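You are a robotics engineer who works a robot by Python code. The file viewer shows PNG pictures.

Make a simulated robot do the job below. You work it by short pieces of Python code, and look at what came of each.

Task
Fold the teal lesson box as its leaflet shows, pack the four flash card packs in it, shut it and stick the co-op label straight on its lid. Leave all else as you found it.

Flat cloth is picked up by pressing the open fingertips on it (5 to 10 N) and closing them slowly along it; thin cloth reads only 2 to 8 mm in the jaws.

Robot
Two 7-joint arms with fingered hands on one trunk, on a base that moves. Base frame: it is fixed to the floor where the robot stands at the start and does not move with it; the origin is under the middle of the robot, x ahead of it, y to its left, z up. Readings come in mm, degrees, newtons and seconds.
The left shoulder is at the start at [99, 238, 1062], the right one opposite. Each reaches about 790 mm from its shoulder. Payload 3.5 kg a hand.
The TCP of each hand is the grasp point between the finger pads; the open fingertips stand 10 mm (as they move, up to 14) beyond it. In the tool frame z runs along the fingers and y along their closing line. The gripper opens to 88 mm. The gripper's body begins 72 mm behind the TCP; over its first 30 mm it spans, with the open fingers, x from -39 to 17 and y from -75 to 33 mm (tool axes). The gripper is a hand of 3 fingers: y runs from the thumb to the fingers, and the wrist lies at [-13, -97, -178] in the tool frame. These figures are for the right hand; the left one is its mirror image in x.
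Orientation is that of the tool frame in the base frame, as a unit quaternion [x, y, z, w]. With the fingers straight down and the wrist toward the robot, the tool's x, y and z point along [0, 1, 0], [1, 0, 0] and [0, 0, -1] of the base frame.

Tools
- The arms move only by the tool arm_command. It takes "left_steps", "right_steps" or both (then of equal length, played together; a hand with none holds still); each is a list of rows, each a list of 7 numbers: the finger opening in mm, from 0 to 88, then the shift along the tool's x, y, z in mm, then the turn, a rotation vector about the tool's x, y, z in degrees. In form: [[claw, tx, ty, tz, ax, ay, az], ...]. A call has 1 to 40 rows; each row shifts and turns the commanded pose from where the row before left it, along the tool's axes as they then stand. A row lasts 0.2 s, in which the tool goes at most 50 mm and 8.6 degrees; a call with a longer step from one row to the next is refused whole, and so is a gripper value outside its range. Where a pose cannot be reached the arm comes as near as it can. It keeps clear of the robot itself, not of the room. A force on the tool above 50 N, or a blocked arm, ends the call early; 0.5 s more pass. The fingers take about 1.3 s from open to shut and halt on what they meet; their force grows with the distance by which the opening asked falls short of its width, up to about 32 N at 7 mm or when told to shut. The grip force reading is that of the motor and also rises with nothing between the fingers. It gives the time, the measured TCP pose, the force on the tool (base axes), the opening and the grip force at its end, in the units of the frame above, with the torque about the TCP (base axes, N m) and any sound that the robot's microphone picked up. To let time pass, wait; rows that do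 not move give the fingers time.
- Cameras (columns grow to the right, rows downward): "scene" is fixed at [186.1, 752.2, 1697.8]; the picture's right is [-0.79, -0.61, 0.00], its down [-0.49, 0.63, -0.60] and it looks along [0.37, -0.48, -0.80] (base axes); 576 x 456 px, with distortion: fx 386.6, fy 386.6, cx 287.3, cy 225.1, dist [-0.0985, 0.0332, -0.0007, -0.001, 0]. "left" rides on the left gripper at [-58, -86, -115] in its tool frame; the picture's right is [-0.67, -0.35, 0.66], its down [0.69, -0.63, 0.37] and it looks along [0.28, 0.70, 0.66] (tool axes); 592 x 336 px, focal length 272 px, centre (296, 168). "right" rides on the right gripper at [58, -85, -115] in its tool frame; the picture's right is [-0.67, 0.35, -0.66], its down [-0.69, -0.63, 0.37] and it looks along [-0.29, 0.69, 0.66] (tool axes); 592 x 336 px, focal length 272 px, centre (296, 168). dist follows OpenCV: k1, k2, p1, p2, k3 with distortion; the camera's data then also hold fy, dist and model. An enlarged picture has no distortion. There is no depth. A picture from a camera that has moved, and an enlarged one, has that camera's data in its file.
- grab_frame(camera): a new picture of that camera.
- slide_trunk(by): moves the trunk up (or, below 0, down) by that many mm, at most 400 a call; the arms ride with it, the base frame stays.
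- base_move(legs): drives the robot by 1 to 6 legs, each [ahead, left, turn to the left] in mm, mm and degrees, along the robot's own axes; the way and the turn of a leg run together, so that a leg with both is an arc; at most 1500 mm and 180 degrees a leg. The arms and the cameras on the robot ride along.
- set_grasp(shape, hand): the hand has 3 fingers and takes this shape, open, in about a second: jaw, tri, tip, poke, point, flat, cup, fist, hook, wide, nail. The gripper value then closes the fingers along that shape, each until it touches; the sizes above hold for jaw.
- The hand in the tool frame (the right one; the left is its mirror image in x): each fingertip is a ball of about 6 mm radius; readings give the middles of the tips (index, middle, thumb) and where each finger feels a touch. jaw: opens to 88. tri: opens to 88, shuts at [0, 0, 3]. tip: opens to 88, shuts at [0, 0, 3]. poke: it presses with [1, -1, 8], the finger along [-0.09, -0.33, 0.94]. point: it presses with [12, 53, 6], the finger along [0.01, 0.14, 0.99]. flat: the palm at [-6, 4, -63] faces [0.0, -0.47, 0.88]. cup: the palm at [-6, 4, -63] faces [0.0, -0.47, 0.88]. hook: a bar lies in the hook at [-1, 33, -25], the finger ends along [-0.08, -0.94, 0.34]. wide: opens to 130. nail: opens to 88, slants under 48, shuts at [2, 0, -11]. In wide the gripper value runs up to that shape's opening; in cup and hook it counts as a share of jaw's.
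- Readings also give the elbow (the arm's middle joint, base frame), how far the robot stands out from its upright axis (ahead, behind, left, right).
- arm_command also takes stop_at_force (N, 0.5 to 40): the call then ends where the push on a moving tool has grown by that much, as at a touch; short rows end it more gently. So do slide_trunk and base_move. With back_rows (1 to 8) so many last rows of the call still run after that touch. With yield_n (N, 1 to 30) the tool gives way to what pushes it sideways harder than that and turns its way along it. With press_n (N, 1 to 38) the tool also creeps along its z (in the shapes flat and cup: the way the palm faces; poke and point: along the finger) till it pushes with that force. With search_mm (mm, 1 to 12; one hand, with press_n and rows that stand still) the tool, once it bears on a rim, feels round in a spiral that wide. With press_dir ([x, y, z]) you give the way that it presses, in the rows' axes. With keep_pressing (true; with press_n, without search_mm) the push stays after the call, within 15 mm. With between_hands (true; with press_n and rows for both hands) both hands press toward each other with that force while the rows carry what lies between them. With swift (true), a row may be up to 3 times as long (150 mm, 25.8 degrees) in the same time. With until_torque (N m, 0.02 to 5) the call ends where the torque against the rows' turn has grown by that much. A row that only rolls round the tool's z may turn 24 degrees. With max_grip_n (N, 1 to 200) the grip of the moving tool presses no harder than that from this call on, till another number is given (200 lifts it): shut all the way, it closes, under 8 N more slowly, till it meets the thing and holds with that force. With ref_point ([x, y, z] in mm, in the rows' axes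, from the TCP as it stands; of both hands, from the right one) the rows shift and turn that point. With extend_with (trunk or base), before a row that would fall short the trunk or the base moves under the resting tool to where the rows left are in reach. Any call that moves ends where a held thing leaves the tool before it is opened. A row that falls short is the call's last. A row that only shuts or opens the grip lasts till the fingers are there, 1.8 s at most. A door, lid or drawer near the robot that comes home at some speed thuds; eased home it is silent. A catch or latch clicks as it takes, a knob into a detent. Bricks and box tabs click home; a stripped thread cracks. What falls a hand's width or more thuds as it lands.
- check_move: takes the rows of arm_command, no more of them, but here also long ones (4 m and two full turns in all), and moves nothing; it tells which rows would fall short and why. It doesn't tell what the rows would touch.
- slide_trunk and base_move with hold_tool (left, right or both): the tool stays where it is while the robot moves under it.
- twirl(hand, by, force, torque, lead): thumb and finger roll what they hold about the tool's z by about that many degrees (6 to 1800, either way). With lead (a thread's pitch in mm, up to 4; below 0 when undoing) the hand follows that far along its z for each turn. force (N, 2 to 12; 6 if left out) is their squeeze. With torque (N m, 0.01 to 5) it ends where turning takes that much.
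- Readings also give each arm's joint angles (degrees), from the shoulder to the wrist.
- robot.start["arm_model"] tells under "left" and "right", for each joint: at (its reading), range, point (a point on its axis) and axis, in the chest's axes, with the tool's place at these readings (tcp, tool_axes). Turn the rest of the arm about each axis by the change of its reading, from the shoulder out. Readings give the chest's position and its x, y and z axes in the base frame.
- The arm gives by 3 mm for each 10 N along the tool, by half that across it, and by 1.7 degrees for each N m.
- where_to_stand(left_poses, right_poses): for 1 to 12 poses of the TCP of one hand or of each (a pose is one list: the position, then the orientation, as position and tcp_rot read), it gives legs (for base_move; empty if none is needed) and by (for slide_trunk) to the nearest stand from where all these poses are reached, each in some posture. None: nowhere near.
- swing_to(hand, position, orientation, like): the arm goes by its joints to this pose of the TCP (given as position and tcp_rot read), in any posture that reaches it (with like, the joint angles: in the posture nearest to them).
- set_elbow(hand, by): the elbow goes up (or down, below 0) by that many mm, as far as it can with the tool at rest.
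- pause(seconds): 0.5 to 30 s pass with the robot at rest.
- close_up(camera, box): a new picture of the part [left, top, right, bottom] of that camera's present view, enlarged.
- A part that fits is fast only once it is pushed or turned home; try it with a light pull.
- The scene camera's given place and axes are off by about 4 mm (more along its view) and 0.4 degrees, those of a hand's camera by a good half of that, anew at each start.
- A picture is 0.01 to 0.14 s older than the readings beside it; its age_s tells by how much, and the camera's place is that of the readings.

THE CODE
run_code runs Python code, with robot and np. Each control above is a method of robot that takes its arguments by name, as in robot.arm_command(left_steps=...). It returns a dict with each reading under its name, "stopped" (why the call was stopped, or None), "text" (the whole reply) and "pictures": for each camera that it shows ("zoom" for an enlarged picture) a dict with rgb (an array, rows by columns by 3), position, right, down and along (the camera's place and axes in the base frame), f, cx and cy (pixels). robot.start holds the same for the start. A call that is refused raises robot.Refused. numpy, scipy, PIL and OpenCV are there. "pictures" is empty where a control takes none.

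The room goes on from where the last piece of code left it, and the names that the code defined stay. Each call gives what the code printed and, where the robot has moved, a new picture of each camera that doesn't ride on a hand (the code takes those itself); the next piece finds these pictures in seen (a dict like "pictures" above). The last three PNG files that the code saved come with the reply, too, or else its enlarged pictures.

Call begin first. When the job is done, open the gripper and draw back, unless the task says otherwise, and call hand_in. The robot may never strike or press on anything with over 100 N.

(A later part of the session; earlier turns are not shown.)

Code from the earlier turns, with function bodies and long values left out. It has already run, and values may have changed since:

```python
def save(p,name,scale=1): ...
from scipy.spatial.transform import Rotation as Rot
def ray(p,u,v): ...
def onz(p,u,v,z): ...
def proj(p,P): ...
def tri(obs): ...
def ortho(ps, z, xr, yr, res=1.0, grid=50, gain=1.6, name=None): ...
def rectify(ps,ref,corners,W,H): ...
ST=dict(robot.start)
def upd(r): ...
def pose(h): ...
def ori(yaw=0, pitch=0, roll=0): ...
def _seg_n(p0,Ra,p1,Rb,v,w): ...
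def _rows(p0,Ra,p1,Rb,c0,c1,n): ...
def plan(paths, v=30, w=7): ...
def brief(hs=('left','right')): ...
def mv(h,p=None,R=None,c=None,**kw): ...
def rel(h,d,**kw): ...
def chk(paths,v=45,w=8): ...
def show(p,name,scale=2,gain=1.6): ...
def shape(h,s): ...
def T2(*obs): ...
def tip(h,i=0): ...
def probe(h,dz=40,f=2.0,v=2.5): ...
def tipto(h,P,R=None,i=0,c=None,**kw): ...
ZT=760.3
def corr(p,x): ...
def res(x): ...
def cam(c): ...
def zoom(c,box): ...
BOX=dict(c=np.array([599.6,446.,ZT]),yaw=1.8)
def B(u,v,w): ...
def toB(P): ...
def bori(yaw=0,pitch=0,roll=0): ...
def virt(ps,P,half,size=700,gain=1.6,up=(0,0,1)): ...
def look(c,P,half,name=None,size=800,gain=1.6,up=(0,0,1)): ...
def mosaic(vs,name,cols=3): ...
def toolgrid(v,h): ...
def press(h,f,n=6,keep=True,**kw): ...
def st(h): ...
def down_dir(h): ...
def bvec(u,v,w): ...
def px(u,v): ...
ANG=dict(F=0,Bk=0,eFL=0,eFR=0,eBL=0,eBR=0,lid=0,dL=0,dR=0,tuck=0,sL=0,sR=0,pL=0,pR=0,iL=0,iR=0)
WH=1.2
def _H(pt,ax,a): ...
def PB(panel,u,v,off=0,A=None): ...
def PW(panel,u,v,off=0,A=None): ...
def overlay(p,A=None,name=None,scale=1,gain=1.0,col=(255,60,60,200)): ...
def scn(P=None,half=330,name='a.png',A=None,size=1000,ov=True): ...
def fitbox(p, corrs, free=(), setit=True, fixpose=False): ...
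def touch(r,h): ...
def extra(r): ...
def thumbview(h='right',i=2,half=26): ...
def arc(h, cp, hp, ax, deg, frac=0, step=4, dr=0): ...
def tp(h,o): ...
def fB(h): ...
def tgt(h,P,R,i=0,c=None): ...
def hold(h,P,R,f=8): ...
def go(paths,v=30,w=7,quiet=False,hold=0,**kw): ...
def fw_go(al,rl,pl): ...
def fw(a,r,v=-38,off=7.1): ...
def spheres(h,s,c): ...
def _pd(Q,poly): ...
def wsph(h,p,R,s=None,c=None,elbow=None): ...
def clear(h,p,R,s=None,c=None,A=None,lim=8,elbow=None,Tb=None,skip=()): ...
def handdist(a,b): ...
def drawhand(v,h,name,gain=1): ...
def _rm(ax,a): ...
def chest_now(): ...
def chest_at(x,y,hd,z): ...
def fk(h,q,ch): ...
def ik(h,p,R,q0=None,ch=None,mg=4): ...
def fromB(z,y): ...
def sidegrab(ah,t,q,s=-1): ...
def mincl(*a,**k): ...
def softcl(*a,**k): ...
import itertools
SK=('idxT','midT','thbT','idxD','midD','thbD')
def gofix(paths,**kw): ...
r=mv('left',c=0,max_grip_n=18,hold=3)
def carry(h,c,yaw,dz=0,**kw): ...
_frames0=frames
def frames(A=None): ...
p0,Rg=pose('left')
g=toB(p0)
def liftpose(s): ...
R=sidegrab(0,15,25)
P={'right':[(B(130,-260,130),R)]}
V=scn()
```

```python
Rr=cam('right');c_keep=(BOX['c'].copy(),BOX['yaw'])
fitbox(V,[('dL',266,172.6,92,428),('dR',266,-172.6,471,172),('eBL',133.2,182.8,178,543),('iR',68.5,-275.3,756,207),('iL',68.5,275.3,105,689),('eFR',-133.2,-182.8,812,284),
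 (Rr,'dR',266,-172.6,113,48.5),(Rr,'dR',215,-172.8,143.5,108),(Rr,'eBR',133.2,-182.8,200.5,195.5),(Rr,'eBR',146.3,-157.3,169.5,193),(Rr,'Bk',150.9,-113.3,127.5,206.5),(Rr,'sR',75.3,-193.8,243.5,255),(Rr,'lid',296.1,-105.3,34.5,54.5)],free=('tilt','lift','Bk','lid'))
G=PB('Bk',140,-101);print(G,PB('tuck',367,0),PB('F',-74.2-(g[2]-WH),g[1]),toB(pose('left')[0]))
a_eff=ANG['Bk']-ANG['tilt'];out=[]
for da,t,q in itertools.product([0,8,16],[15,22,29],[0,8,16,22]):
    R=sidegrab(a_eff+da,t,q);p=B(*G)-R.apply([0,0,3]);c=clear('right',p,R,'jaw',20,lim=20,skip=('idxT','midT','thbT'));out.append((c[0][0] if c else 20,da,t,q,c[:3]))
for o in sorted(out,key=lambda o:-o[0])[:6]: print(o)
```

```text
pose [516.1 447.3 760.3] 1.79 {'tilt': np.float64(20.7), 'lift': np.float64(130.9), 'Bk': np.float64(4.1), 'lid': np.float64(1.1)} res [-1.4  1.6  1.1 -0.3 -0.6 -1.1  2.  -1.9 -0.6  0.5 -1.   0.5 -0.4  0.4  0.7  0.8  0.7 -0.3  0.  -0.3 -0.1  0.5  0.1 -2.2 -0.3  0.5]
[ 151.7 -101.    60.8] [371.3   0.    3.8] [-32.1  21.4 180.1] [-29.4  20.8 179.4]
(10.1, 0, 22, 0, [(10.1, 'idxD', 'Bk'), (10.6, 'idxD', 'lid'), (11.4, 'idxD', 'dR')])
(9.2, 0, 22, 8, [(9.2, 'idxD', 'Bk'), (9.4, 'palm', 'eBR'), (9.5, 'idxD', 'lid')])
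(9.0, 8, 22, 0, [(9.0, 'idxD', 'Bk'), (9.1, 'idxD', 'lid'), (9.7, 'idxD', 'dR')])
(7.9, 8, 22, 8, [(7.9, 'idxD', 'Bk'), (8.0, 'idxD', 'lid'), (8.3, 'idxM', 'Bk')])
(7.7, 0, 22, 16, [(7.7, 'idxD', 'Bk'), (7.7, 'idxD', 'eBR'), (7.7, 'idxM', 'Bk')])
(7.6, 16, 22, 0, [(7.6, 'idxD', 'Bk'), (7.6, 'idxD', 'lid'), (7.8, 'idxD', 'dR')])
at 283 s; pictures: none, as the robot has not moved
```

```python
R=sidegrab(a_eff+12,22,8);p=B(*G)-R.apply([0,0,3])
for d in (110,90,70,50,30,15,0): print(d,clear('right',p-R.apply([0,0,d]),R,'jaw',24,lim=8))
P={'right':[(p-R.apply([0,0,105])+[0,0,25],R),(p-R.apply([0,0,95]),R),(p,R)]};print(chk(P))
print(handdist(('left',*pose('left'),None,None,ST['left_elbow']),('right',p,R)))
```

```text
110 []
90 []
70 []
50 [(3.4, 'midT', 'eBR'), (5.2, 'idxT', 'dR'), (7.2, 'idxD', 'dR'), (7.8, 'midD', 'eBR')]
30 [(3.2, 'idxT', 'dR'), (4.0, 'idxD', 'dR'), (5.2, 'idxM', 'dR'), (5.5, 'midT', 'eBR'), (7.6, 'idxT', 'eBR')]
15 [(6.0, 'idxT', 'dR'), (6.1, 'idxD', 'dR'), (6.2, 'idxM', 'dR'), (6.3, 'idxT', 'Bk'), (6.7, 'idxT', 'eBR'), (7.9, 'idxD', 'eBR')]
0 []
right hand would fall short: row 2, 3, 4 (row 2: the arm is stretched; short by 11.0 mm and 2.0 degrees; the last pose is in reach with the trunk moved by -100.0 mm; with extend_with the robot looks for a place from which the rows are in reach)
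right fingertips at the last pose, as now bent (base frame): [[675.0, 350.0, 803.0], [662.0, 345.0, 804.0], [671.0, 353.0, 840.0]]
(213.0, 'idxP', 'thbT')
at 283 s; pictures: scene
```

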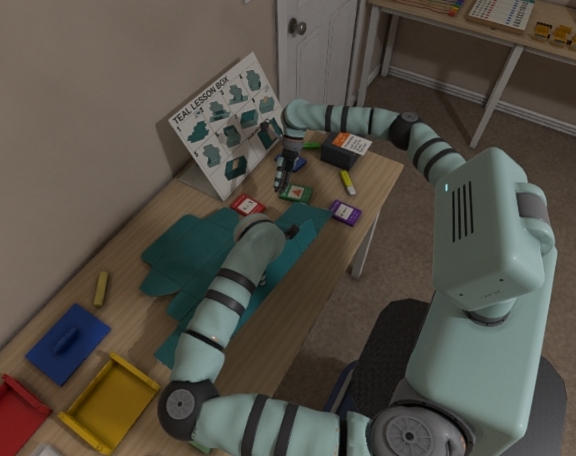

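```python
r=upd(robot.slide_trunk(by=-70,hold_tool='both')); extra(r); print(ST['chest position']); brief()
R=sidegrab(a_eff+14,21,8);p=B(*G)-R.apply([0,0,3])
P={'right':[(p-R.apply([0,0,105])+[0,0,25],R),(p-R.apply([0,0,95])+[0,0,-4],R),(p-R.apply([0,0,30])+[0,0,-3],R),(p,R)]};print(chk(P))
```

```text
[97.2, 386.4, 1035.7]
left [485.6 468.4 940.5] y [0.93, 0.04, -0.37] z [-0.37, -0.01, -0.93] F [-0.5, 0.3, -0.5] w 0.2 g 17.6 J [107, 46, -62, 112, 128, -121, 124] E [391, 754, 1091]
right [656.6 192.  890.5] y [0.13, -0.4, -0.91] z [-0.26, 0.87, -0.42] F [1.0, 0.3, 0.0] w 23.7 g 0.0 J [84, 75, -60, 77, 151, -104, 134] E [411, -40, 1047]
every row is in reach
right fingertips at the last pose, as now bent (base frame): [[677.0, 350.0, 802.0], [664.0, 345.0, 803.0], [672.0, 353.0, 839.0]]
at 285 s; pictures: scene
```

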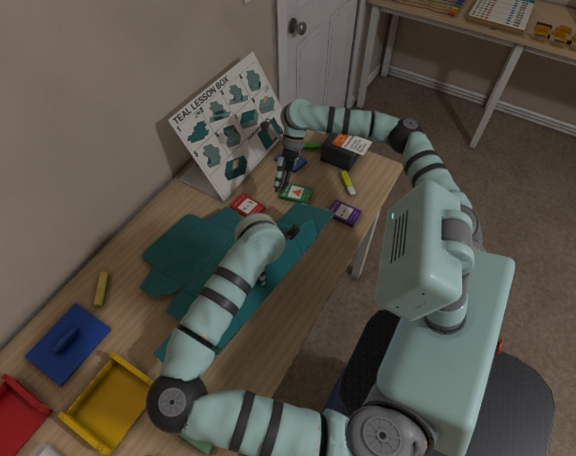

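```python
gofix({'right':P['right'][:2]},v=15)
overlay(cam('right'),None,'a.png',2,1.6)
go({'right':P['right'][2:]},v=5,stop_at_force=3,hold=2)
overlay(cam('right'),None,'b.png',2,1.6); print(toB(tip('right',0)),toB(tip('right',1)),toB(tip('right',2)))
```

```text
OFF right [ 4.2  0.2 -0.3] 0.5
right [705.5 260.8 829.5] y [0.01, -0.13, -0.99] z [-0.39, 0.91, -0.13] F [0.4, -0.8, 0.0] w 23.4 g 0.0 J [80, 44, -38, 35, 150, -125, 127] E [471, 80, 967]
right [674.7 348.4 821.8] y [0.01, -0.13, -0.99] z [-0.39, 0.91, -0.12] F [1.0, -0.2, 0.5] w 23.4 g 0.1 J [74, 41, -34, 56, 140, -113, 136] E [459, 82, 929]
[ 158.9 -101.8   43.1] [ 145.9 -107.    43.9] [154.  -98.5  80. ]
at 294 s; pictures: scene, a.png, b.png
```

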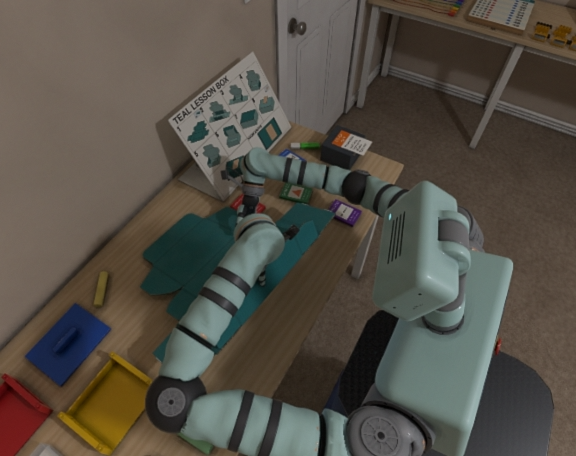

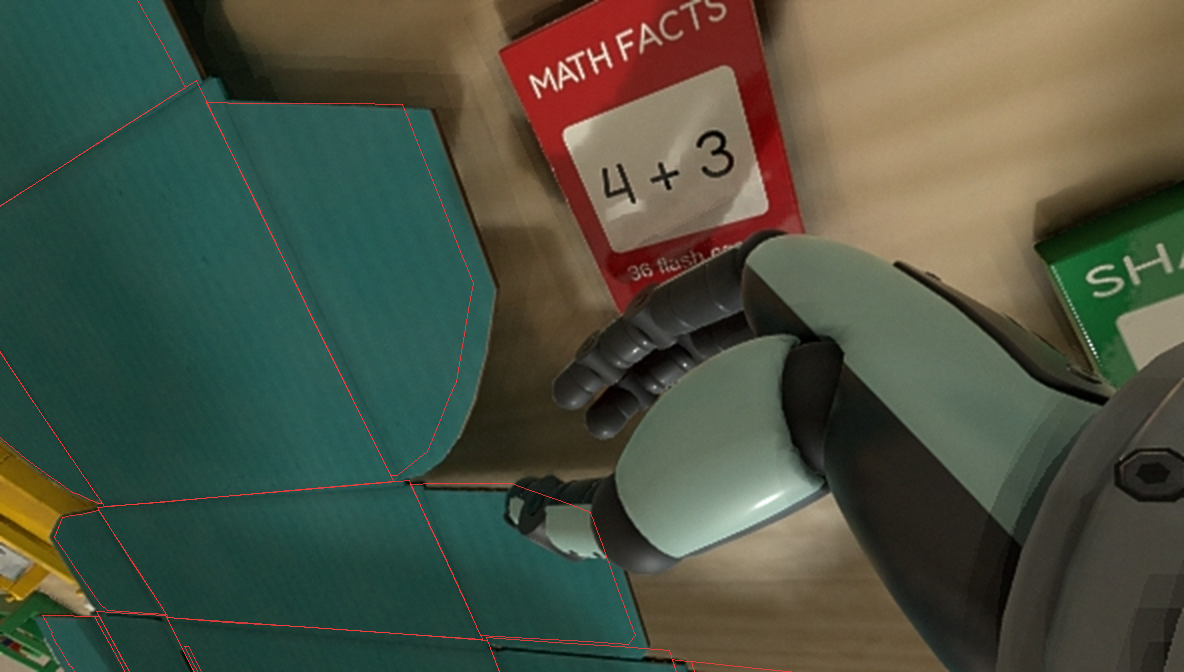

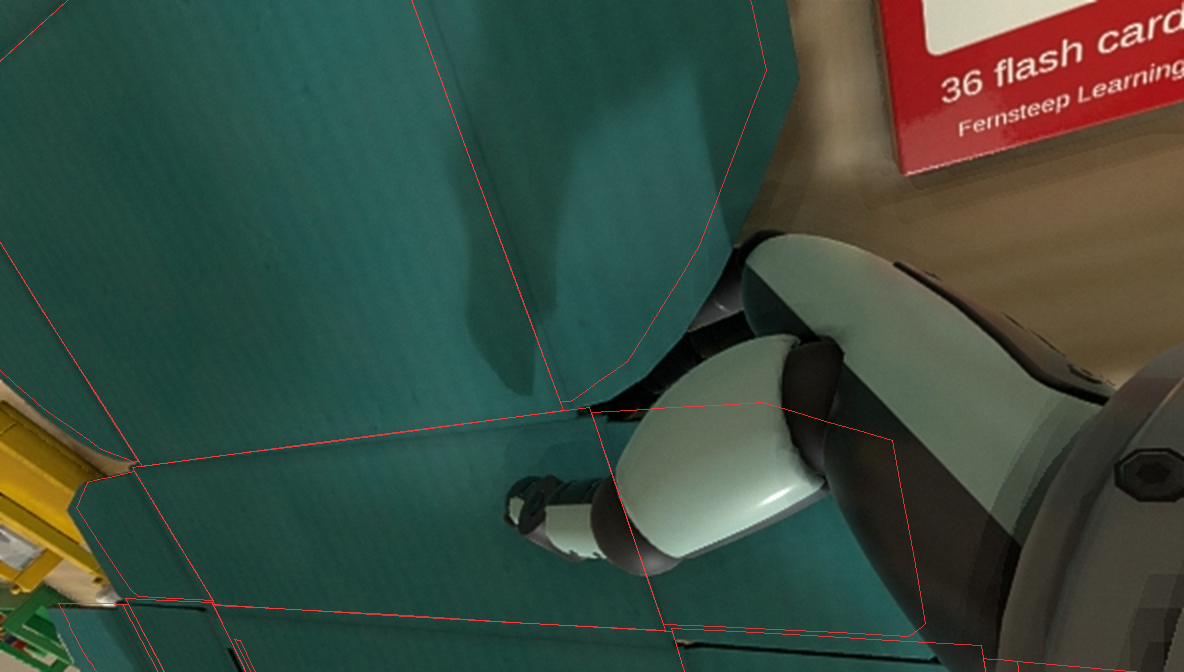

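```python
rel('right',[0,0,2],quiet=True)
r=mv('right',c=0,max_grip_n=12,hold=3); print(touch(r,'right'))
st0=dict(ANG);gR=toB(tp('right',[0,0,3]));print(gR)
pl0,Rl0=pose('left');WL=[];WR=[]
def lowstate(s):
    lf=st0['lift']*(1-s);w=gR[2]+(44-gR[2])*s;u=gR[0]+(136-gR[0])*s
    L=np.hypot(gR[0]-(-74.2+24),gR[2]-WH-st0['lift']);ang=np.arcsin((lf+WH-w)/L);du=u-L*np.cos(ang)+74.2
    return dict(lift=lf,du=du,tilt=np.degrees(ang)+1.3*(1-s)),u,w
o0=pl0-PW('F',-74.2-(g[2]-WH),g[1],0,lowstate(0)[0])
for s in np.linspace(0,1,13)[1:]:
    A,u,w=lowstate(s);Rl=Rot.from_rotvec(bvec(0,1,0)*np.radians(A['tilt']-lowstate(0)[0]['tilt']))*Rl0
    WL.append((PW('F',-74.2-(g[2]-WH),g[1],0,A)+o0*(1-s),Rl));R=sidegrab(a_eff+14+(22-a_eff-14)*s,21,8);WR.append((B(u,gR[1],w)-R.apply([0,0,3]),R))
print(A,o0);print(clear('right',*WR[-1],A={**A,'Bk':0},lim=8))
P={'left':WL,'right':WR};print(chk(P))
```

```text
right [673.8 347.4 824.1] y [0.01, -0.13, -0.99] z [-0.39, 0.91, -0.12] F [0.5, 0.4, 0.0] w 0.0 g 12.2 J [74, 41, -34, 56, 141, -113, 137] E [461, 82, 929]
right_touch: [[7.5, 1.7, -10.9], [-8.4, -3.5, -0.1], [-0.2, -5.3, 3.4]]
[ 153.4 -102.    63.4]
{'lift': np.float64(0.0), 'du': np.float64(-0.3479320620630091), 'tilt': np.float64(-11.49047205281856)} [ 3.2  1.7 -1.4]
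[(-2.2, 'idxT', 'Bk'), (-1.3, 'idxD', 'Bk'), (-0.9, 'idxD', 'lid'), (-0.6, 'idxT', 'lid'), (-0.5, 'idxM', 'Bk'), (-0.1, 'idxD', 'eBR'), (-0.1, 'idxM', 'eBR'), (-0.1, 'thbT', 'Bk'), (0.2, 'midT', 'Bk'), (0.3, 'idxD', 'dR'), (0.3, 'idxM', 'dR'), (2.1, 'idxM', 'lid'), (2.4, 'idxT', 'dR'), (3.2, 'midT', 'eBR'), (4.2, 'idxP', 'dR'), (4.7, 'midD', 'Bk'), (4.9, 'midD', 'eBR'), (6.1, 'thbD', 'Bk'), (6.1, 'thbT', 'eBR'), (6.2, 'idxT', 'eBR'), (6.4, 'thbT', 'lid'), (7.2, 'thbD', 'eBR')]
every row is in reach
left fingertips at the last pose, as now bent (base frame): [[435.0, 460.0, 809.0], [435.0, 473.0, 810.0], [424.0, 465.0, 810.0]]
right fingertips at the last pose, as now bent (base frame): [[659.0, 351.0, 803.0], [649.0, 345.0, 799.0], [652.0, 352.0, 811.0]]
at 296 s; pictures: scene
```

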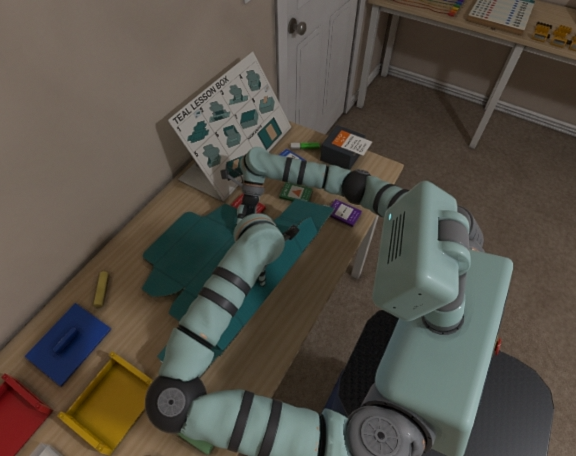

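```python
r=go(P,v=5,w=2,hold=2)
ANG.update(A);ANG.update(Bk=0,lid=-3,tuck=0)
V=scn();overlay(cam('right'),None,'b.png',2,1.6)
```

```text
left [431.6 466.4 814. ] y [0.99, 0.04, 0.17] z [0.17, 0.0, -0.99] F [1.3, -0.3, 0.6] w 0.2 g 17.6 J [96, 40, -85, 143, 84, -134, 164] E [402, 741, 1012]
right [655.2 347.5 803.7] y [0.41, -0.11, -0.9] z [-0.31, 0.92, -0.26] F [-0.5, 0.9, 0.6] w 0.0 g 12.4 J [59, 44, -26, 82, 115, -93, 125] E [418, 36, 880]
at 304 s; pictures: scene, a.png, b.png
```

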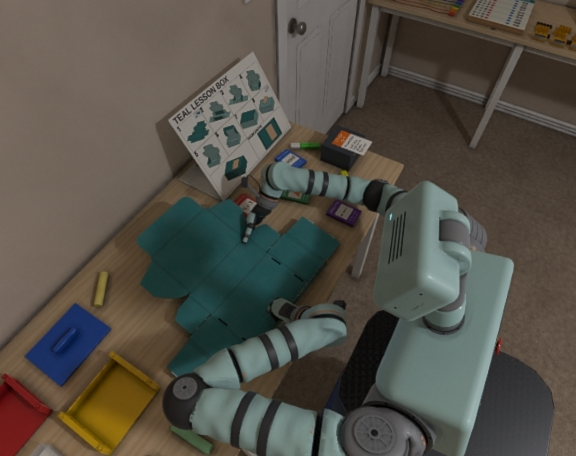

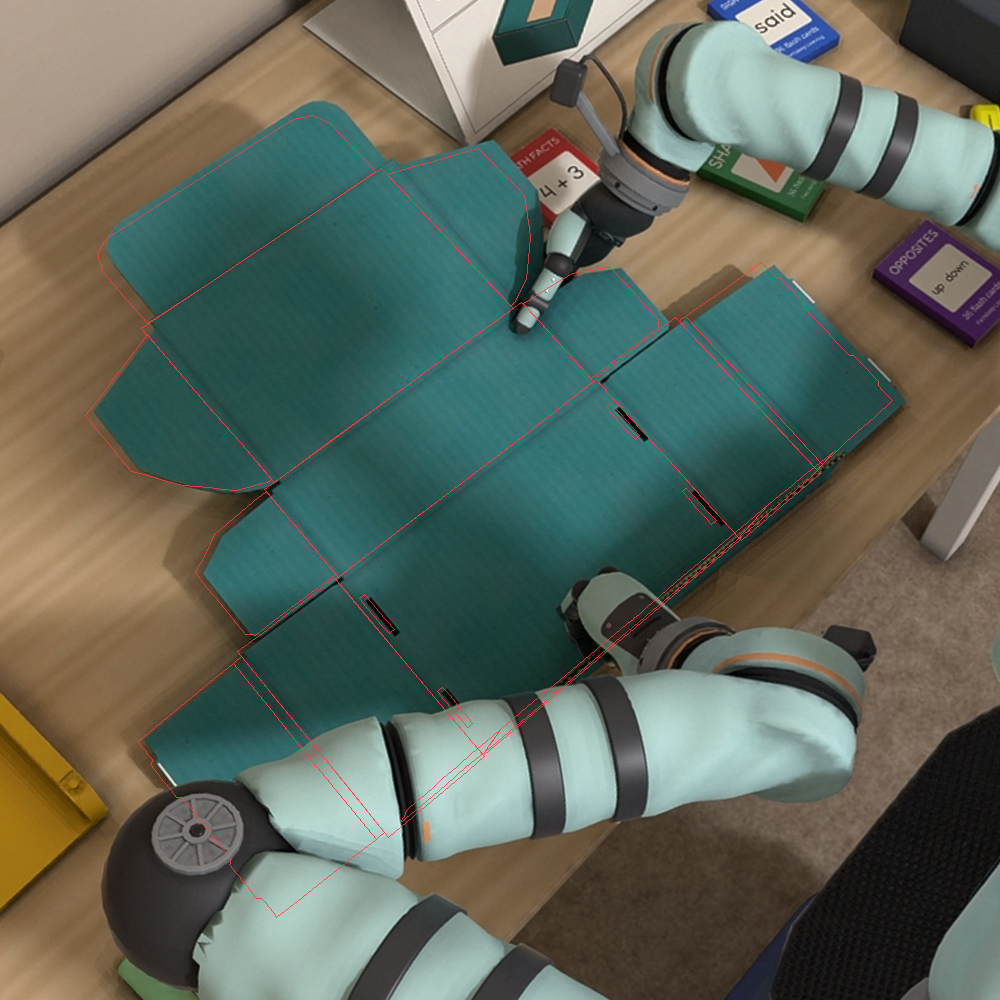

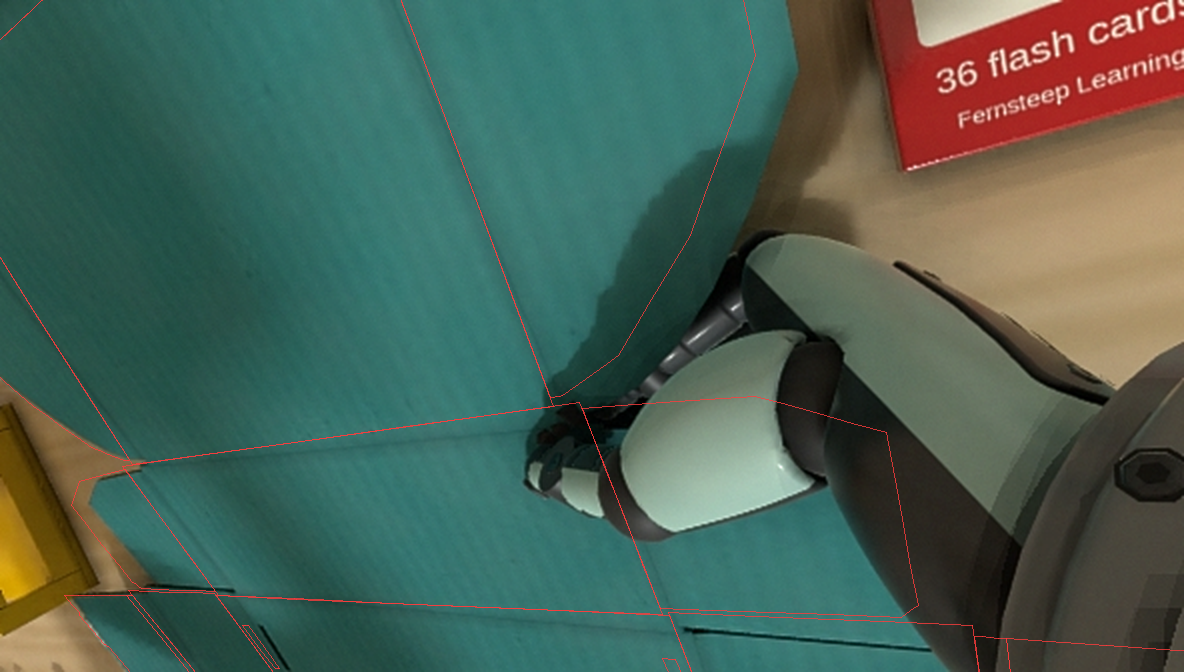

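```python
BOX['c']=BOX['c']+[-1,-4,0]
mv('left',c=40,quiet=True,hold=2)
p,R=pose('left');go({'left':[(p-R.apply([0,0,50]),),(B(-30,20,130),bori(-30,0),88),(B(5,5,100),bori(-60),88)]},v=20,w=6)
r=upd(robot.slide_trunk(by=55,hold_tool='both')); extra(r); print(ST['chest position']); 
r=upd(robot.set_elbow(hand='right',by=60)); extra(r); brief()
V=scn()
```

```text
>> left hand out of reach, approached as far as the arm can: row 3 (row 3: joint 4, 6, 7 at its end (1 is at the shoulder); short by 17.0 mm and 0.0 degrees)
left [427.3 465.1 845.1] y [0.99, 0.04, 0.17] z [0.17, 0.0, -0.99] F [-0.1, -0.3, -0.8] w 39.4 g 0.0 J [84, 36, -67, 144, 106, -163, 173] E [391, 740, 952]
  OFF left [-92.7  16.6 -15.2] 60.9
[73.8, 381.7, 1093.1]
left [426.6 466.3 846.1] y [0.99, 0.04, 0.16] z [0.16, 0.0, -0.99] F [-0.1, -0.8, -0.4] w 39.4 g 0.1 J [59, 32, -64, 137, 67, -143, 137] E [308, 746, 921]
right [655.2 347.1 802.5] y [0.42, -0.12, -0.9] z [-0.3, 0.92, -0.26] F [0.1, 0.0, 0.0] w 0.0 g 11.8 J [64, 46, -53, 67, 125, -70, 104] E [417, 41, 984]
at 310 s; pictures: scene, a.png
```

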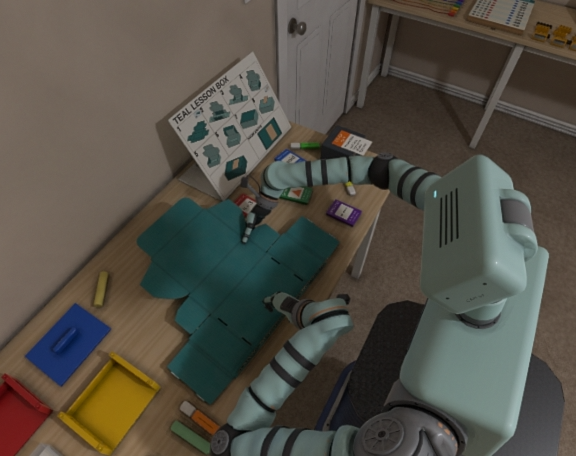

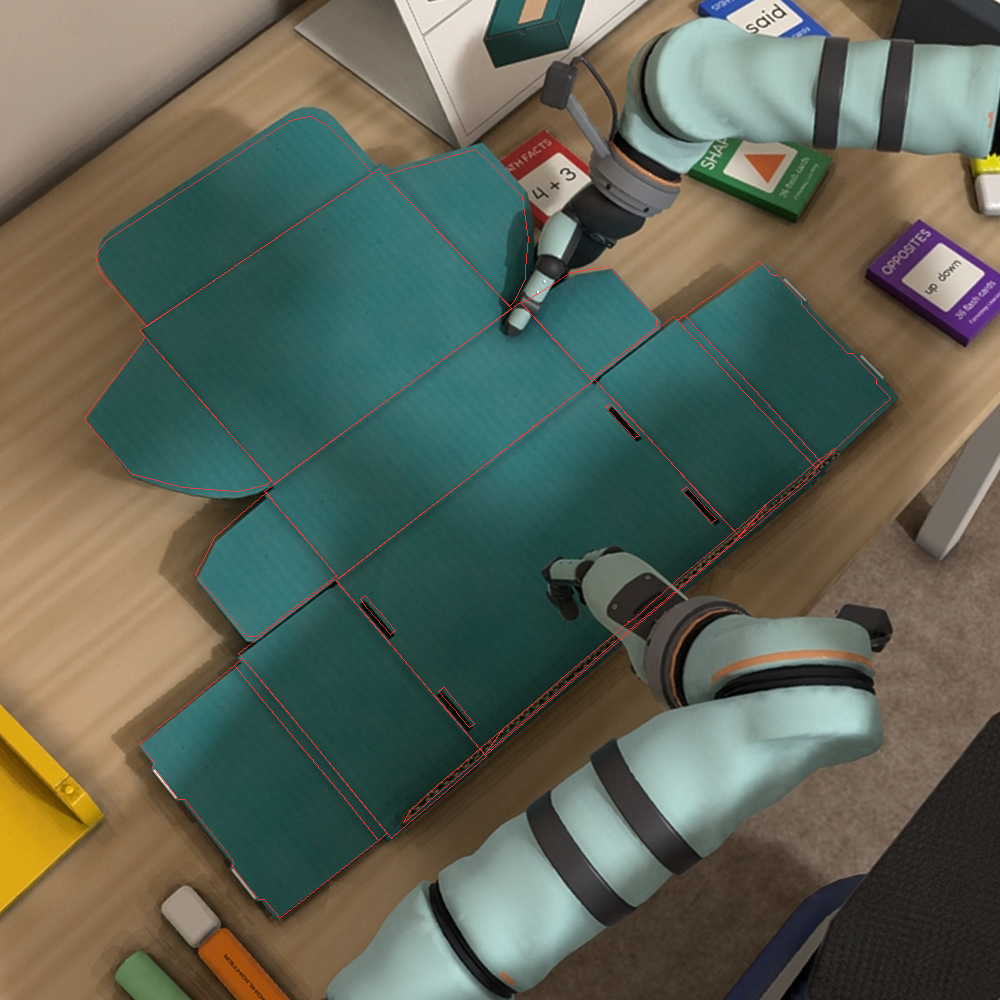

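```python
_go=go
class Short(Exception): pass
def go(paths,check=True,**kw):
    if check:
        t=chk(paths)
        if 'every row is in reach' not in t: raise Short(t.split('\n')[0])
    r=_go(paths,**kw)
    if 'out of reach' in r['text']: raise Short('fell short')
    return r
gofix({'left':[(B(-80,24,110),),(B(-30,20,135),bori(-30,0),88),(B(5,5,100),bori(-60),88),(B(5,5,42),bori(-60))]},v=20,w=6)
r=rel('left',[0,0,-25],v=2,stop_at_force=1.5);st('left');st('right')
```

```text
left [518.5 447.6 802. ] y [0.53, -0.85, 0.0] z [-0.0, -0.0, -1.0] F [-0.9, 0.6, 0.5] w 82.3 g 0.0 J [56, 32, -44, 103, 80, -82, 21] E [300, 756, 918]
STOPPED stopped in row 5 (left hand): the force on the tool changed by as much as was asked; the c
left [519.2 447.7 796.5] y [0.53, -0.85, 0.0] z [-0.0, -0.0, -1.0] F [-0.2, -0.4, -0.1] w 81.2 g 0.0 J [55, 31, -45, 102, 79, -81, 20] E [299, 752, 913]
left tcpB [ 4.2  4.3 36.2] idx [ 22.6 -38.4  33.2] thb [-21.   47.1  34.9] F [-0.2, -0.4, -0.1] tips [[-5.4, 46.1, 3.2], [8.8, 48.8, 2.9], [-0.4, -49.7, 1.1]]
right tcpB [ 137.1 -100.5   42.7] idx [141.3 -95.   40.5] thb [134.7 -96.7  48. ] F [-0.1, 0.0, 0.3] tips [[4.9, 3.0, 4.5], [-7.6, 1.4, 1.7], [1.1, -6.3, 2.8]]
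at 315 s; pictures: scene
```

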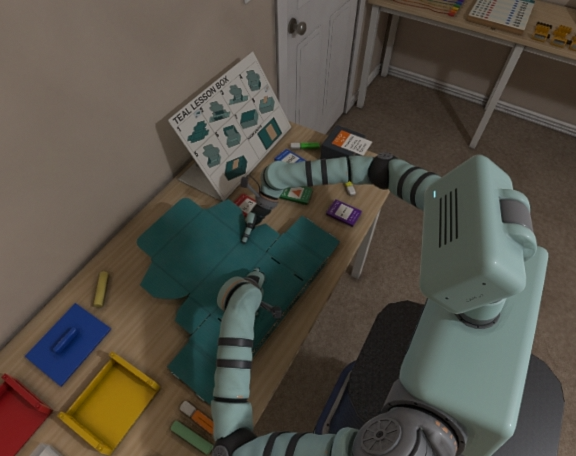

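```python
pl=pose('left')[0];gR=toB(tp('right',[0,0,3]));print(gR);WL=[];WR=[]
def uu(ph): return -74.2+148.4*np.cos(ph)+np.sqrt(66**2-(gR[2]-WH-148.4*np.sin(ph))**2)
for s in np.linspace(0,1,11)[1:]:
    ph=np.radians(11.5)*(1-s);R=sidegrab(22+16*s,21,8-4*s)
    WR.append((B(gR[0]+uu(ph)-uu(np.radians(11.5)),gR[1],gR[2])-R.apply([0,0,3]),R));WL.append((pl+[0,0,-26*s],))
r=go({'left':WL,'right':WR},v=2.5,hold=2)
press('left',16,press_dir=down_dir('left'));st('left');st('right')
ANG.update(tilt=0,lift=0,du=0,Bk=38,lid=-3)
V=scn(B(40,0,80))
```

```text
[136.3 -97.8  41.9]
left [519.4 446.4 773.8] y [0.53, -0.85, 0.02] z [0.01, -0.01, -1.0] F [-0.1, 0.8, 7.9] w 82.4 g 0.0 J [53, 31, -45, 101, 76, -78, 17] E [291, 752, 905]
right [644.3 349.  803.7] y [0.63, -0.05, -0.77] z [-0.27, 0.92, -0.27] F [1.6, -1.3, -0.5] w 0.0 g 12.0 J [56, 50, -49, 78, 114, -56, 94] E [392, 12, 966]
left [520.2 447.6 770.8] y [0.53, -0.85, 0.03] z [0.02, -0.02, -1.0] F [-0.1, 2.6, 17.0] w 83.1 g 0.0 J [52, 30, -45, 100, 75, -77, 16] E [286, 752, 901]
left tcpB [ 5.2  4.1 10.5] idx [ 26.1 -41.7  10. ] thb [-19.9  48.9   7.8] F [-0.1, 2.6, 17.0] tips [[-5.0, 50.1, 1.8], [9.2, 49.9, 2.4], [0.8, -51.4, 1.4]]
right tcpB [126.6 -99.7  43.7] idx [131.2 -95.3  44.2] thb [121.5 -96.8  48.7] F [-0.2, -2.0, 0.3] tips [[5.2, 2.2, 2.9], [-11.1, 3.7, 0.9], [0.1, -7.3, 2.6]]
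at 322 s; pictures: scene, a.png
```

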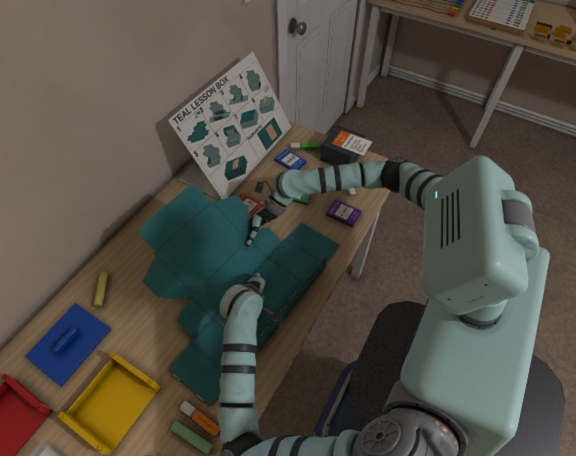

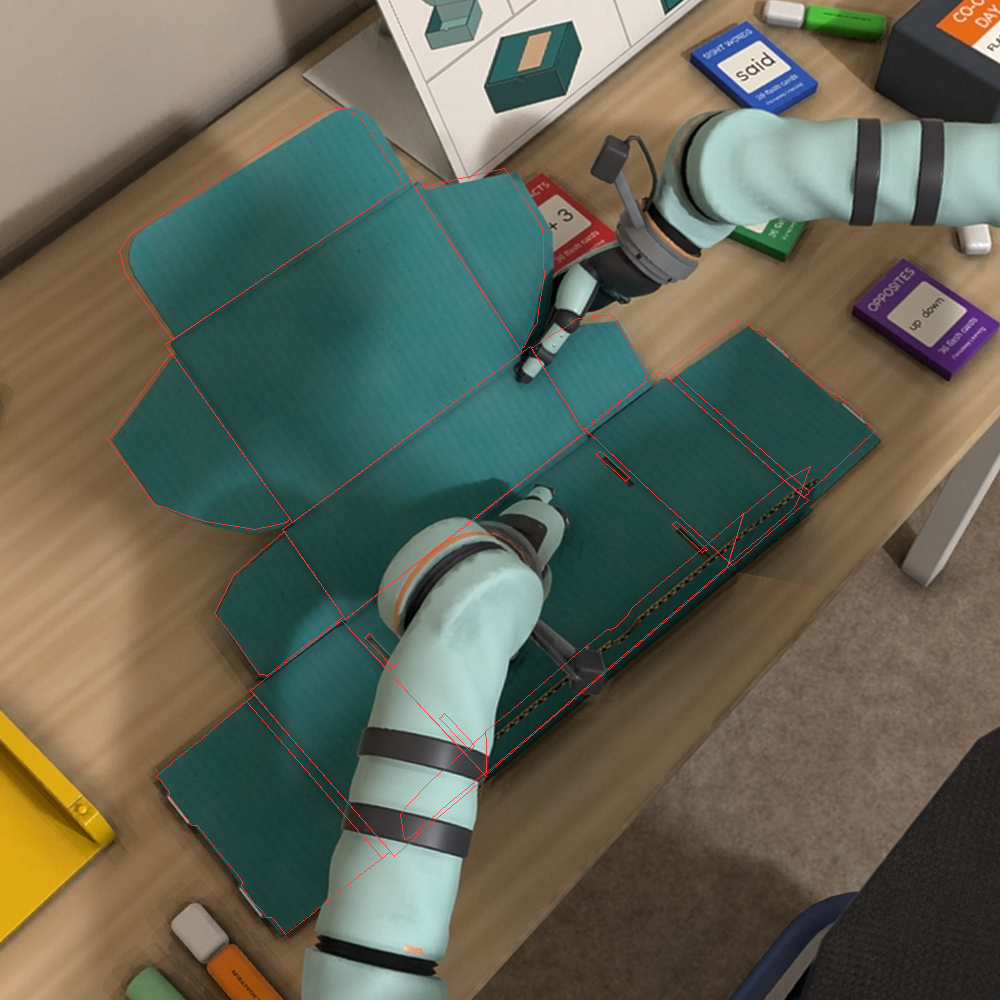

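```python
fitbox(V,[('iR',68.5,-275.3,748,325),('iR',-68.5,-275.3,880,439),('iL',68.5,275.3,155,776),('iL',-68.5,275.3,285,936),('base',39.2,-109.5,616,470),('base',-39.2,-109.5,692,540),('dL',266,172.6,109,440),('dR',266,-172.6,507,172),('eBL',133.2,182.8,215,613),('eBR',133.2,-182.8,612,322),('eFR',-133.2,-182.8,815,482)],free=('Bk','lid','F'))
gR=toB(tp('right',[0,0,3]));rg=np.hypot(gR[0]-74.2,gR[2]-WH);a0=np.degrees(np.arctan2(gR[2]-WH,gR[0]-74.2));print(gR,rg,a0)
def bkpose(a,r=None):
    R=sidegrab(a+np.interp(a,[38,60,90,128],[0,-3,-8,-16]),21,np.interp(a,[38,60,128],[4,0,0]));return (PW('Bk',74.2+(r or rg),gR[1],0,{'Bk':a})-R.apply([0,0,3]),R)
for a in (50,70,90,98): print(a,clear('left',*pose('left'),A={'Bk':a,'lid':0},elbow=ST['left_elbow'],lim=15,skip=('base','table')),handdist(('left',*pose('left')),('right',*bkpose(a))))
for a1 in (60,80,97):
    r=go({'right':[bkpose(a) for a in np.linspace(a0,a1,7)[1:]]},v=3,hold=2);a0=a1;print(fB('right'),touch(r,'right'))
ANG.update(Bk=95,lid=0)
V=scn(B(40,0,100))
```

```text
pose [511.6 444.8 760.3] 1.05 {'Bk': np.float64(31.5), 'lid': np.float64(4.9), 'F': np.float64(85.4)} res [-0.9 -0.8  0.3 -0.6  0.3  0.1 -1.8  0.6  0.1  0.5  0.   1.9  0.1  0.1  0.5  1.1 -1.2  0.1  0.4 -1.2  2.3 -2.5]
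[130.6 -96.9  42.9] 70.1391514767614 36.450589554221004
50 [] (81.2, 'midP', 'thbT')
70 [] (69.0, 'midP', 'thbT')
90 [] (58.5, 'midP', 'thbT')
98 [] (55.4, 'midP', 'thbT')
right [622.9 347.5 821. ] y [0.84, 0.02, -0.55] z [-0.21, 0.93, -0.3] F [1.2, -0.5, -1.0] w 0.0 g 11.1 J [48, 54, -44, 92, 99, -41, 87] E [359, -20, 952]
[ 1.1 -0.2 -0.8] right_touch: [[4.5, -0.1, 3.1], [-9.8, 0.6, 1.0], [-0.1, -1.8, 1.2]]
right [601.  346.  830.7] y [0.96, 0.02, -0.27] z [-0.12, 0.93, -0.35] F [1.7, -0.4, -10.6] w 0.0 g 11.8 J [39, 55, -40, 103, 75, -29, 87] E [330, -37, 936]
[  2.3  -1.2 -10.3] right_touch: [[3.7, 0.0, 2.8], [-9.5, 1.8, 1.0], [0.3, -1.9, 2.4]]
right [580.6 346.8 833.2] y [1.0, 0.02, -0.05] z [-0.04, 0.93, -0.36] F [4.1, -1.7, -10.9] w 0.0 g 11.7 J [30, 51, -34, 109, 58, -23, 84] E [297, -39, 903]
[  4.2  -1.7 -11.5] right_touch: [[3.7, -0.3, 3.0], [-10.0, 1.8, 1.9], [-0.9, -2.4, 2.1]]
at 331 s; pictures: scene, a.png
```

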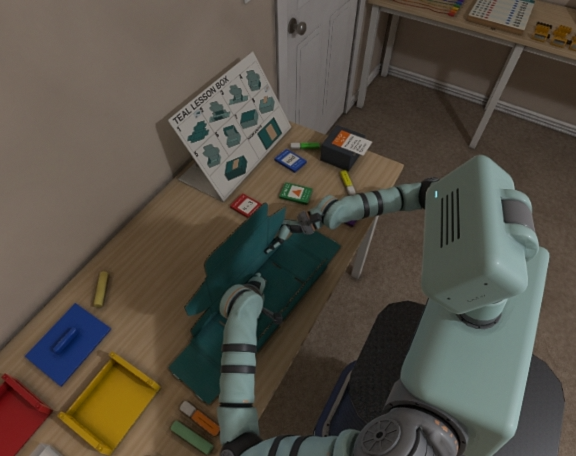

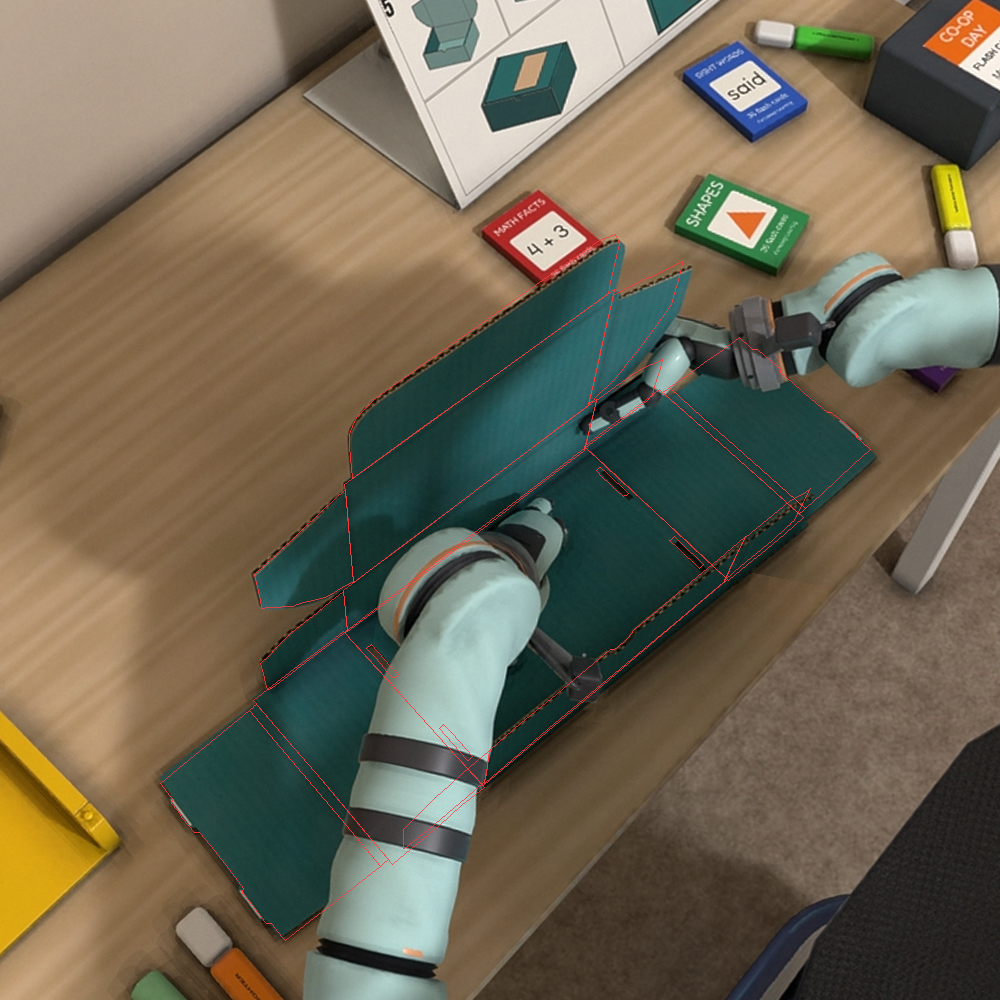

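```python
rg=65.0
go({'right':[bkpose(97)]},v=2,hold=2);print(fB('right'))
go({'right':[bkpose(a) for a in np.linspace(97,68,7)[1:]]},v=3,hold=2);print(fB('right'))
ANG.update(Bk=66,lid=-1)
gofix({'left':[(B(5,5,110),bori(-60),88)]},v=10)
for v_,pt in [(-30,10),(-40,15),(-50,10)]:
    R=bori(0,pt);p=B(-76,v_,28);q,e,E=ik('left',p,R,[60,32,-64,125,67,-130,137]);print(np.round(q),round(e,1),E,clear('left',p,R,'jaw',2,{'Bk':130,'lid':4},lim=25,elbow=E,skip=('base','table')),handdist(('left',p,R,'jaw',2),('right',*bkpose(128))))
print(clear('right',*bkpose(128),A={'Bk':128,'lid':3},lim=12,skip=SK,elbow=ik('right',*bkpose(128))[2]),ik('right',*bkpose(128)))
V=scn(B(40,0,100))
```

```text
right [578.1 345.4 830.4] y [1.0, 0.01, -0.04] z [-0.03, 0.93, -0.35] F [3.3, -2.4, -0.7] w 0.0 g 12.2 J [29, 50, -34, 109, 56, -22, 84] E [289, -36, 900]
[ 3.3 -2.  -1.2]
right [613.  346.4 825.1] y [0.9, 0.01, -0.44] z [-0.17, 0.93, -0.32] F [2.5, -5.0, 3.9] w 0.0 g 11.7 J [46, 55, -45, 97, 90, -33, 86] E [351, -26, 954]
[ 2.6 -5.   4.3]
  OFF left [ 2.4 -2.7 -8.4] 1.4
left [516.5 451.3 870.3] y [0.52, -0.86, -0.0] z [-0.0, 0.0, -1.0] F [0.2, -0.3, 0.3] w 83.2 g 0.1 J [64, 36, -43, 108, 90, -88, 29] E [323, 766, 961]
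[  63.   25.  -76.  123.   52. -128.  135.] 0.0 [323.  709.4 918.3] [(0.3, 'thbT', 'F'), (0.5, 'idxT', 'F'), (0.5, 'midT', 'F'), (1.9, 'idxD', 'F'), (3.3, 'idxM', 'F'), (5.5, 'midD', 'F'), (5.8, 'thbD', 'F'), (9.6, 'idxP', 'F'), (10.3, 'thbM', 'F'), (10.4, 'midM', 'F'), (15.7, 'palm', 'F'), (16.2, 'thbC', 'F'), (16.5, 'midP', 'F')] (94.8, 'idxP', 'thbM')
[  63.   23.  -80.  122.   47. -130.  138.] 0.0 [324.7 698.8 915.8] [(0.0, 'thbT', 'F'), (0.7, 'idxT', 'F'), (0.7, 'midT', 'F'), (1.6, 'idxD', 'F'), (2.5, 'idxM', 'F'), (5.2, 'midD', 'F'), (6.1, 'thbD', 'F'), (7.1, 'idxP', 'F'), (9.7, 'midM', 'F'), (11.1, 'thbM', 'F'), (12.3, 'midP', 'F'), (15.0, 'palm', 'F'), (20.5, 'thbC', 'F')] (90.2, 'idxP', 'thbM')
[  63.   21.  -76.  120.   53. -130.  136.] 0.0 [327.4 688.9 915.5] [(0.3, 'thbT', 'F'), (0.5, 'idxT', 'F'), (0.5, 'midT', 'F'), (1.9, 'idxD', 'F'), (3.3, 'idxM', 'F'), (5.5, 'midD', 'F'), (5.8, 'thbD', 'F'), (9.6, 'idxP', 'F'), (10.3, 'thbM', 'F'), (10.4, 'midM', 'F'), (15.7, 'palm', 'F'), (16.2, 'thbC', 'F'), (16.5, 'midP', 'F')] (82.0, 'idxP', 'thbM')
[(4.7, 'thbC', 'dR'), (4.9, 'idxM', 'Bk'), (6.4, 'idxM', 'lid'), (6.8, 'thbM', 'Bk'), (7.0, 'thbM', 'eBR'), (7.3, 'idxM', 'eBR'), (7.4, 'thbM', 'dR'), (7.6, 'midM', 'Bk'), (7.8, 'palm', 'eBR'), (7.9, 'idxM', 'dR'), (7.9, 'thbM', 'lid'), (8.2, 'midM', 'eBR'), (11.7, 'palm', 'dR')] (array([ 19. ,  44.5, -33.3, 107.4,  50.9,   1.4,  48.3]), 0.013593633028176073, array([242.8, -30.9, 865.2]))
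at 341 s; pictures: scene, a.png
```

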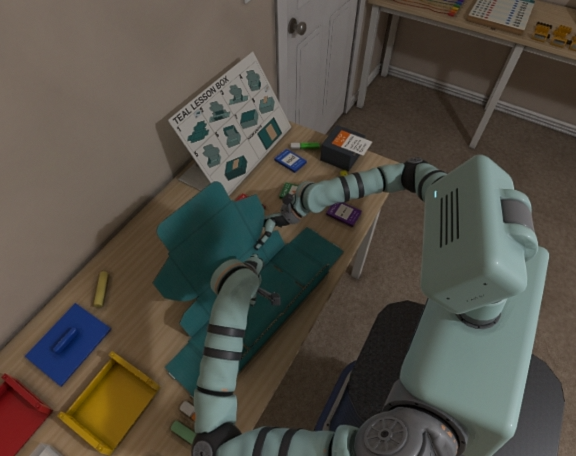

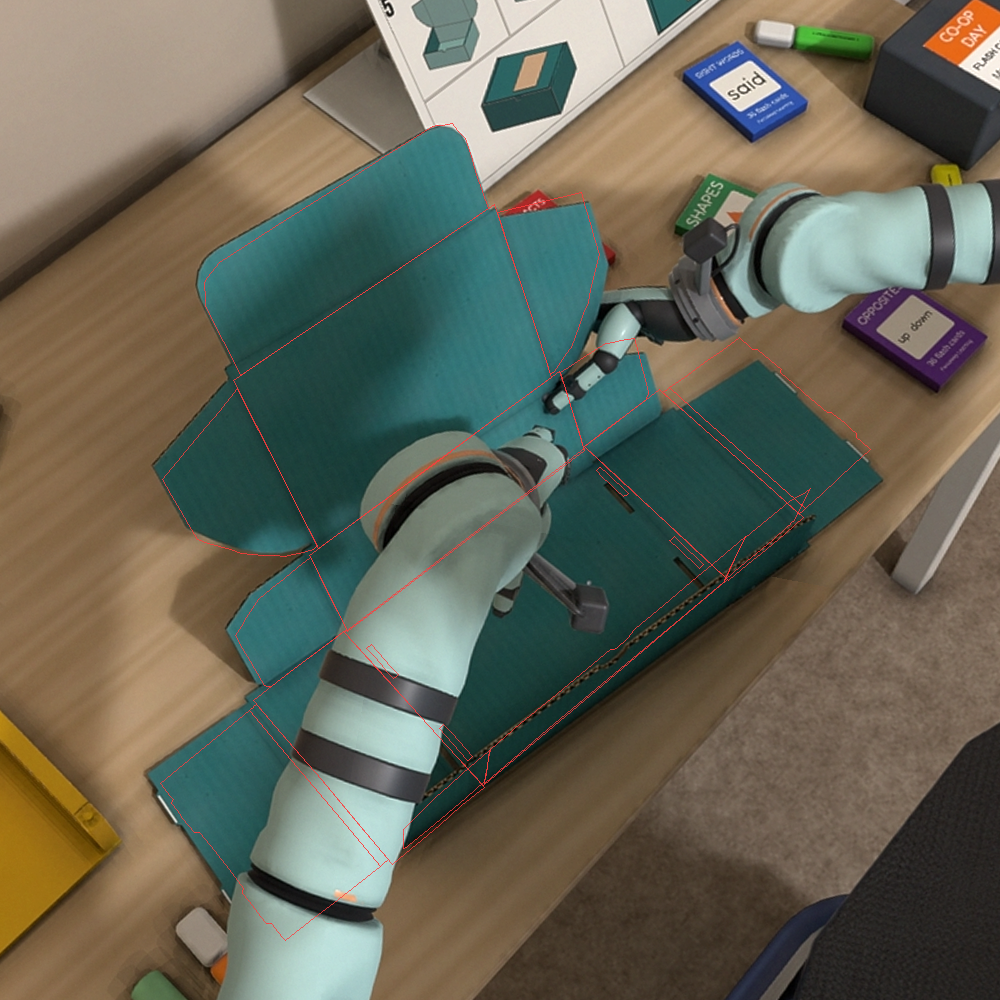

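```python
fitbox(V,[('iR',68.5,-275.3,754,361),('iR',-68.5,-275.3,882,481),('iL',68.5,275.3,146,774),('base',39.2,-109.5,619,497),('dL',266,172.6,153,466),('dR',266,-172.6,587,203),('eBL',133.2,182.8,226,626),('eBR',133.2,-182.8,640,352),('eFR',-133.2,-182.8,814,516),('lid',296.1,105.3,225,378)],free=('Bk','lid','F'))
R=bori(0,8);p=PW('F',-74.2-27,-40)
P={'left':[(B(-50,-10,125),bori(-25,4),50),(p-R.apply([0,0,75]),R,30),(p,R)]}
gofix(P,v=15,w=6)
r=mv('left',c=0,max_grip_n=25,hold=3); print(touch(r,'left'));st('left');st('right')
V=scn(B(40,0,100))
```

```text
pose [504.6 453.8 760.3] -2.45 {'Bk': np.float64(57.3), 'lid': np.float64(7.5), 'F': np.float64(86.4)} res [ 1.8 -1.  -0.1 -1.2  0.1  1.4 -1.1  1.2 -0.2  1.1  0.6 -0.3 -2.7  1.   0.4 -0.  -0.   0.   1.4 -3.1]
left [427.6 416.9 788.7] y [0.99, -0.04, 0.14] z [0.14, -0.0, -0.99] F [-0.3, 0.3, -0.5] w 29.4 g 0.1 J [60, 26, -74, 126, 52, -127, 129] E [312, 718, 909]
left [427.7 417.  788.9] y [0.99, -0.04, 0.14] z [0.14, -0.0, -0.99] F [0.3, 0.6, 0.1] w 0.0 g 24.9 J [60, 26, -74, 126, 52, -127, 129] E [312, 718, 909]
left_touch: [[-4.7, -0.2, 4.3], [5.1, 0.9, 2.1], [-1.3, -3.1, 1.7]]
left tcpB [-75.3 -40.   28.6] idx [-72.  -44.7  26.7] thb [-81.2 -40.7  26. ] F [0.3, 0.6, 0.1] tips [[-4.7, 3.0, 2.3], [6.2, 3.7, 2.1], [-0.7, -6.2, 1.8]]
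right tcpB [ 112.4 -100.7   61.2] idx [115.1 -95.8  62.9] thb [104.7 -98.   63.8] F [-0.4, -0.1, 0.0] tips [[4.4, 1.9, 3.4], [-8.2, 2.2, 1.6], [0.2, -7.9, 3.3]]
at 346 s; pictures: scene, a.png
```

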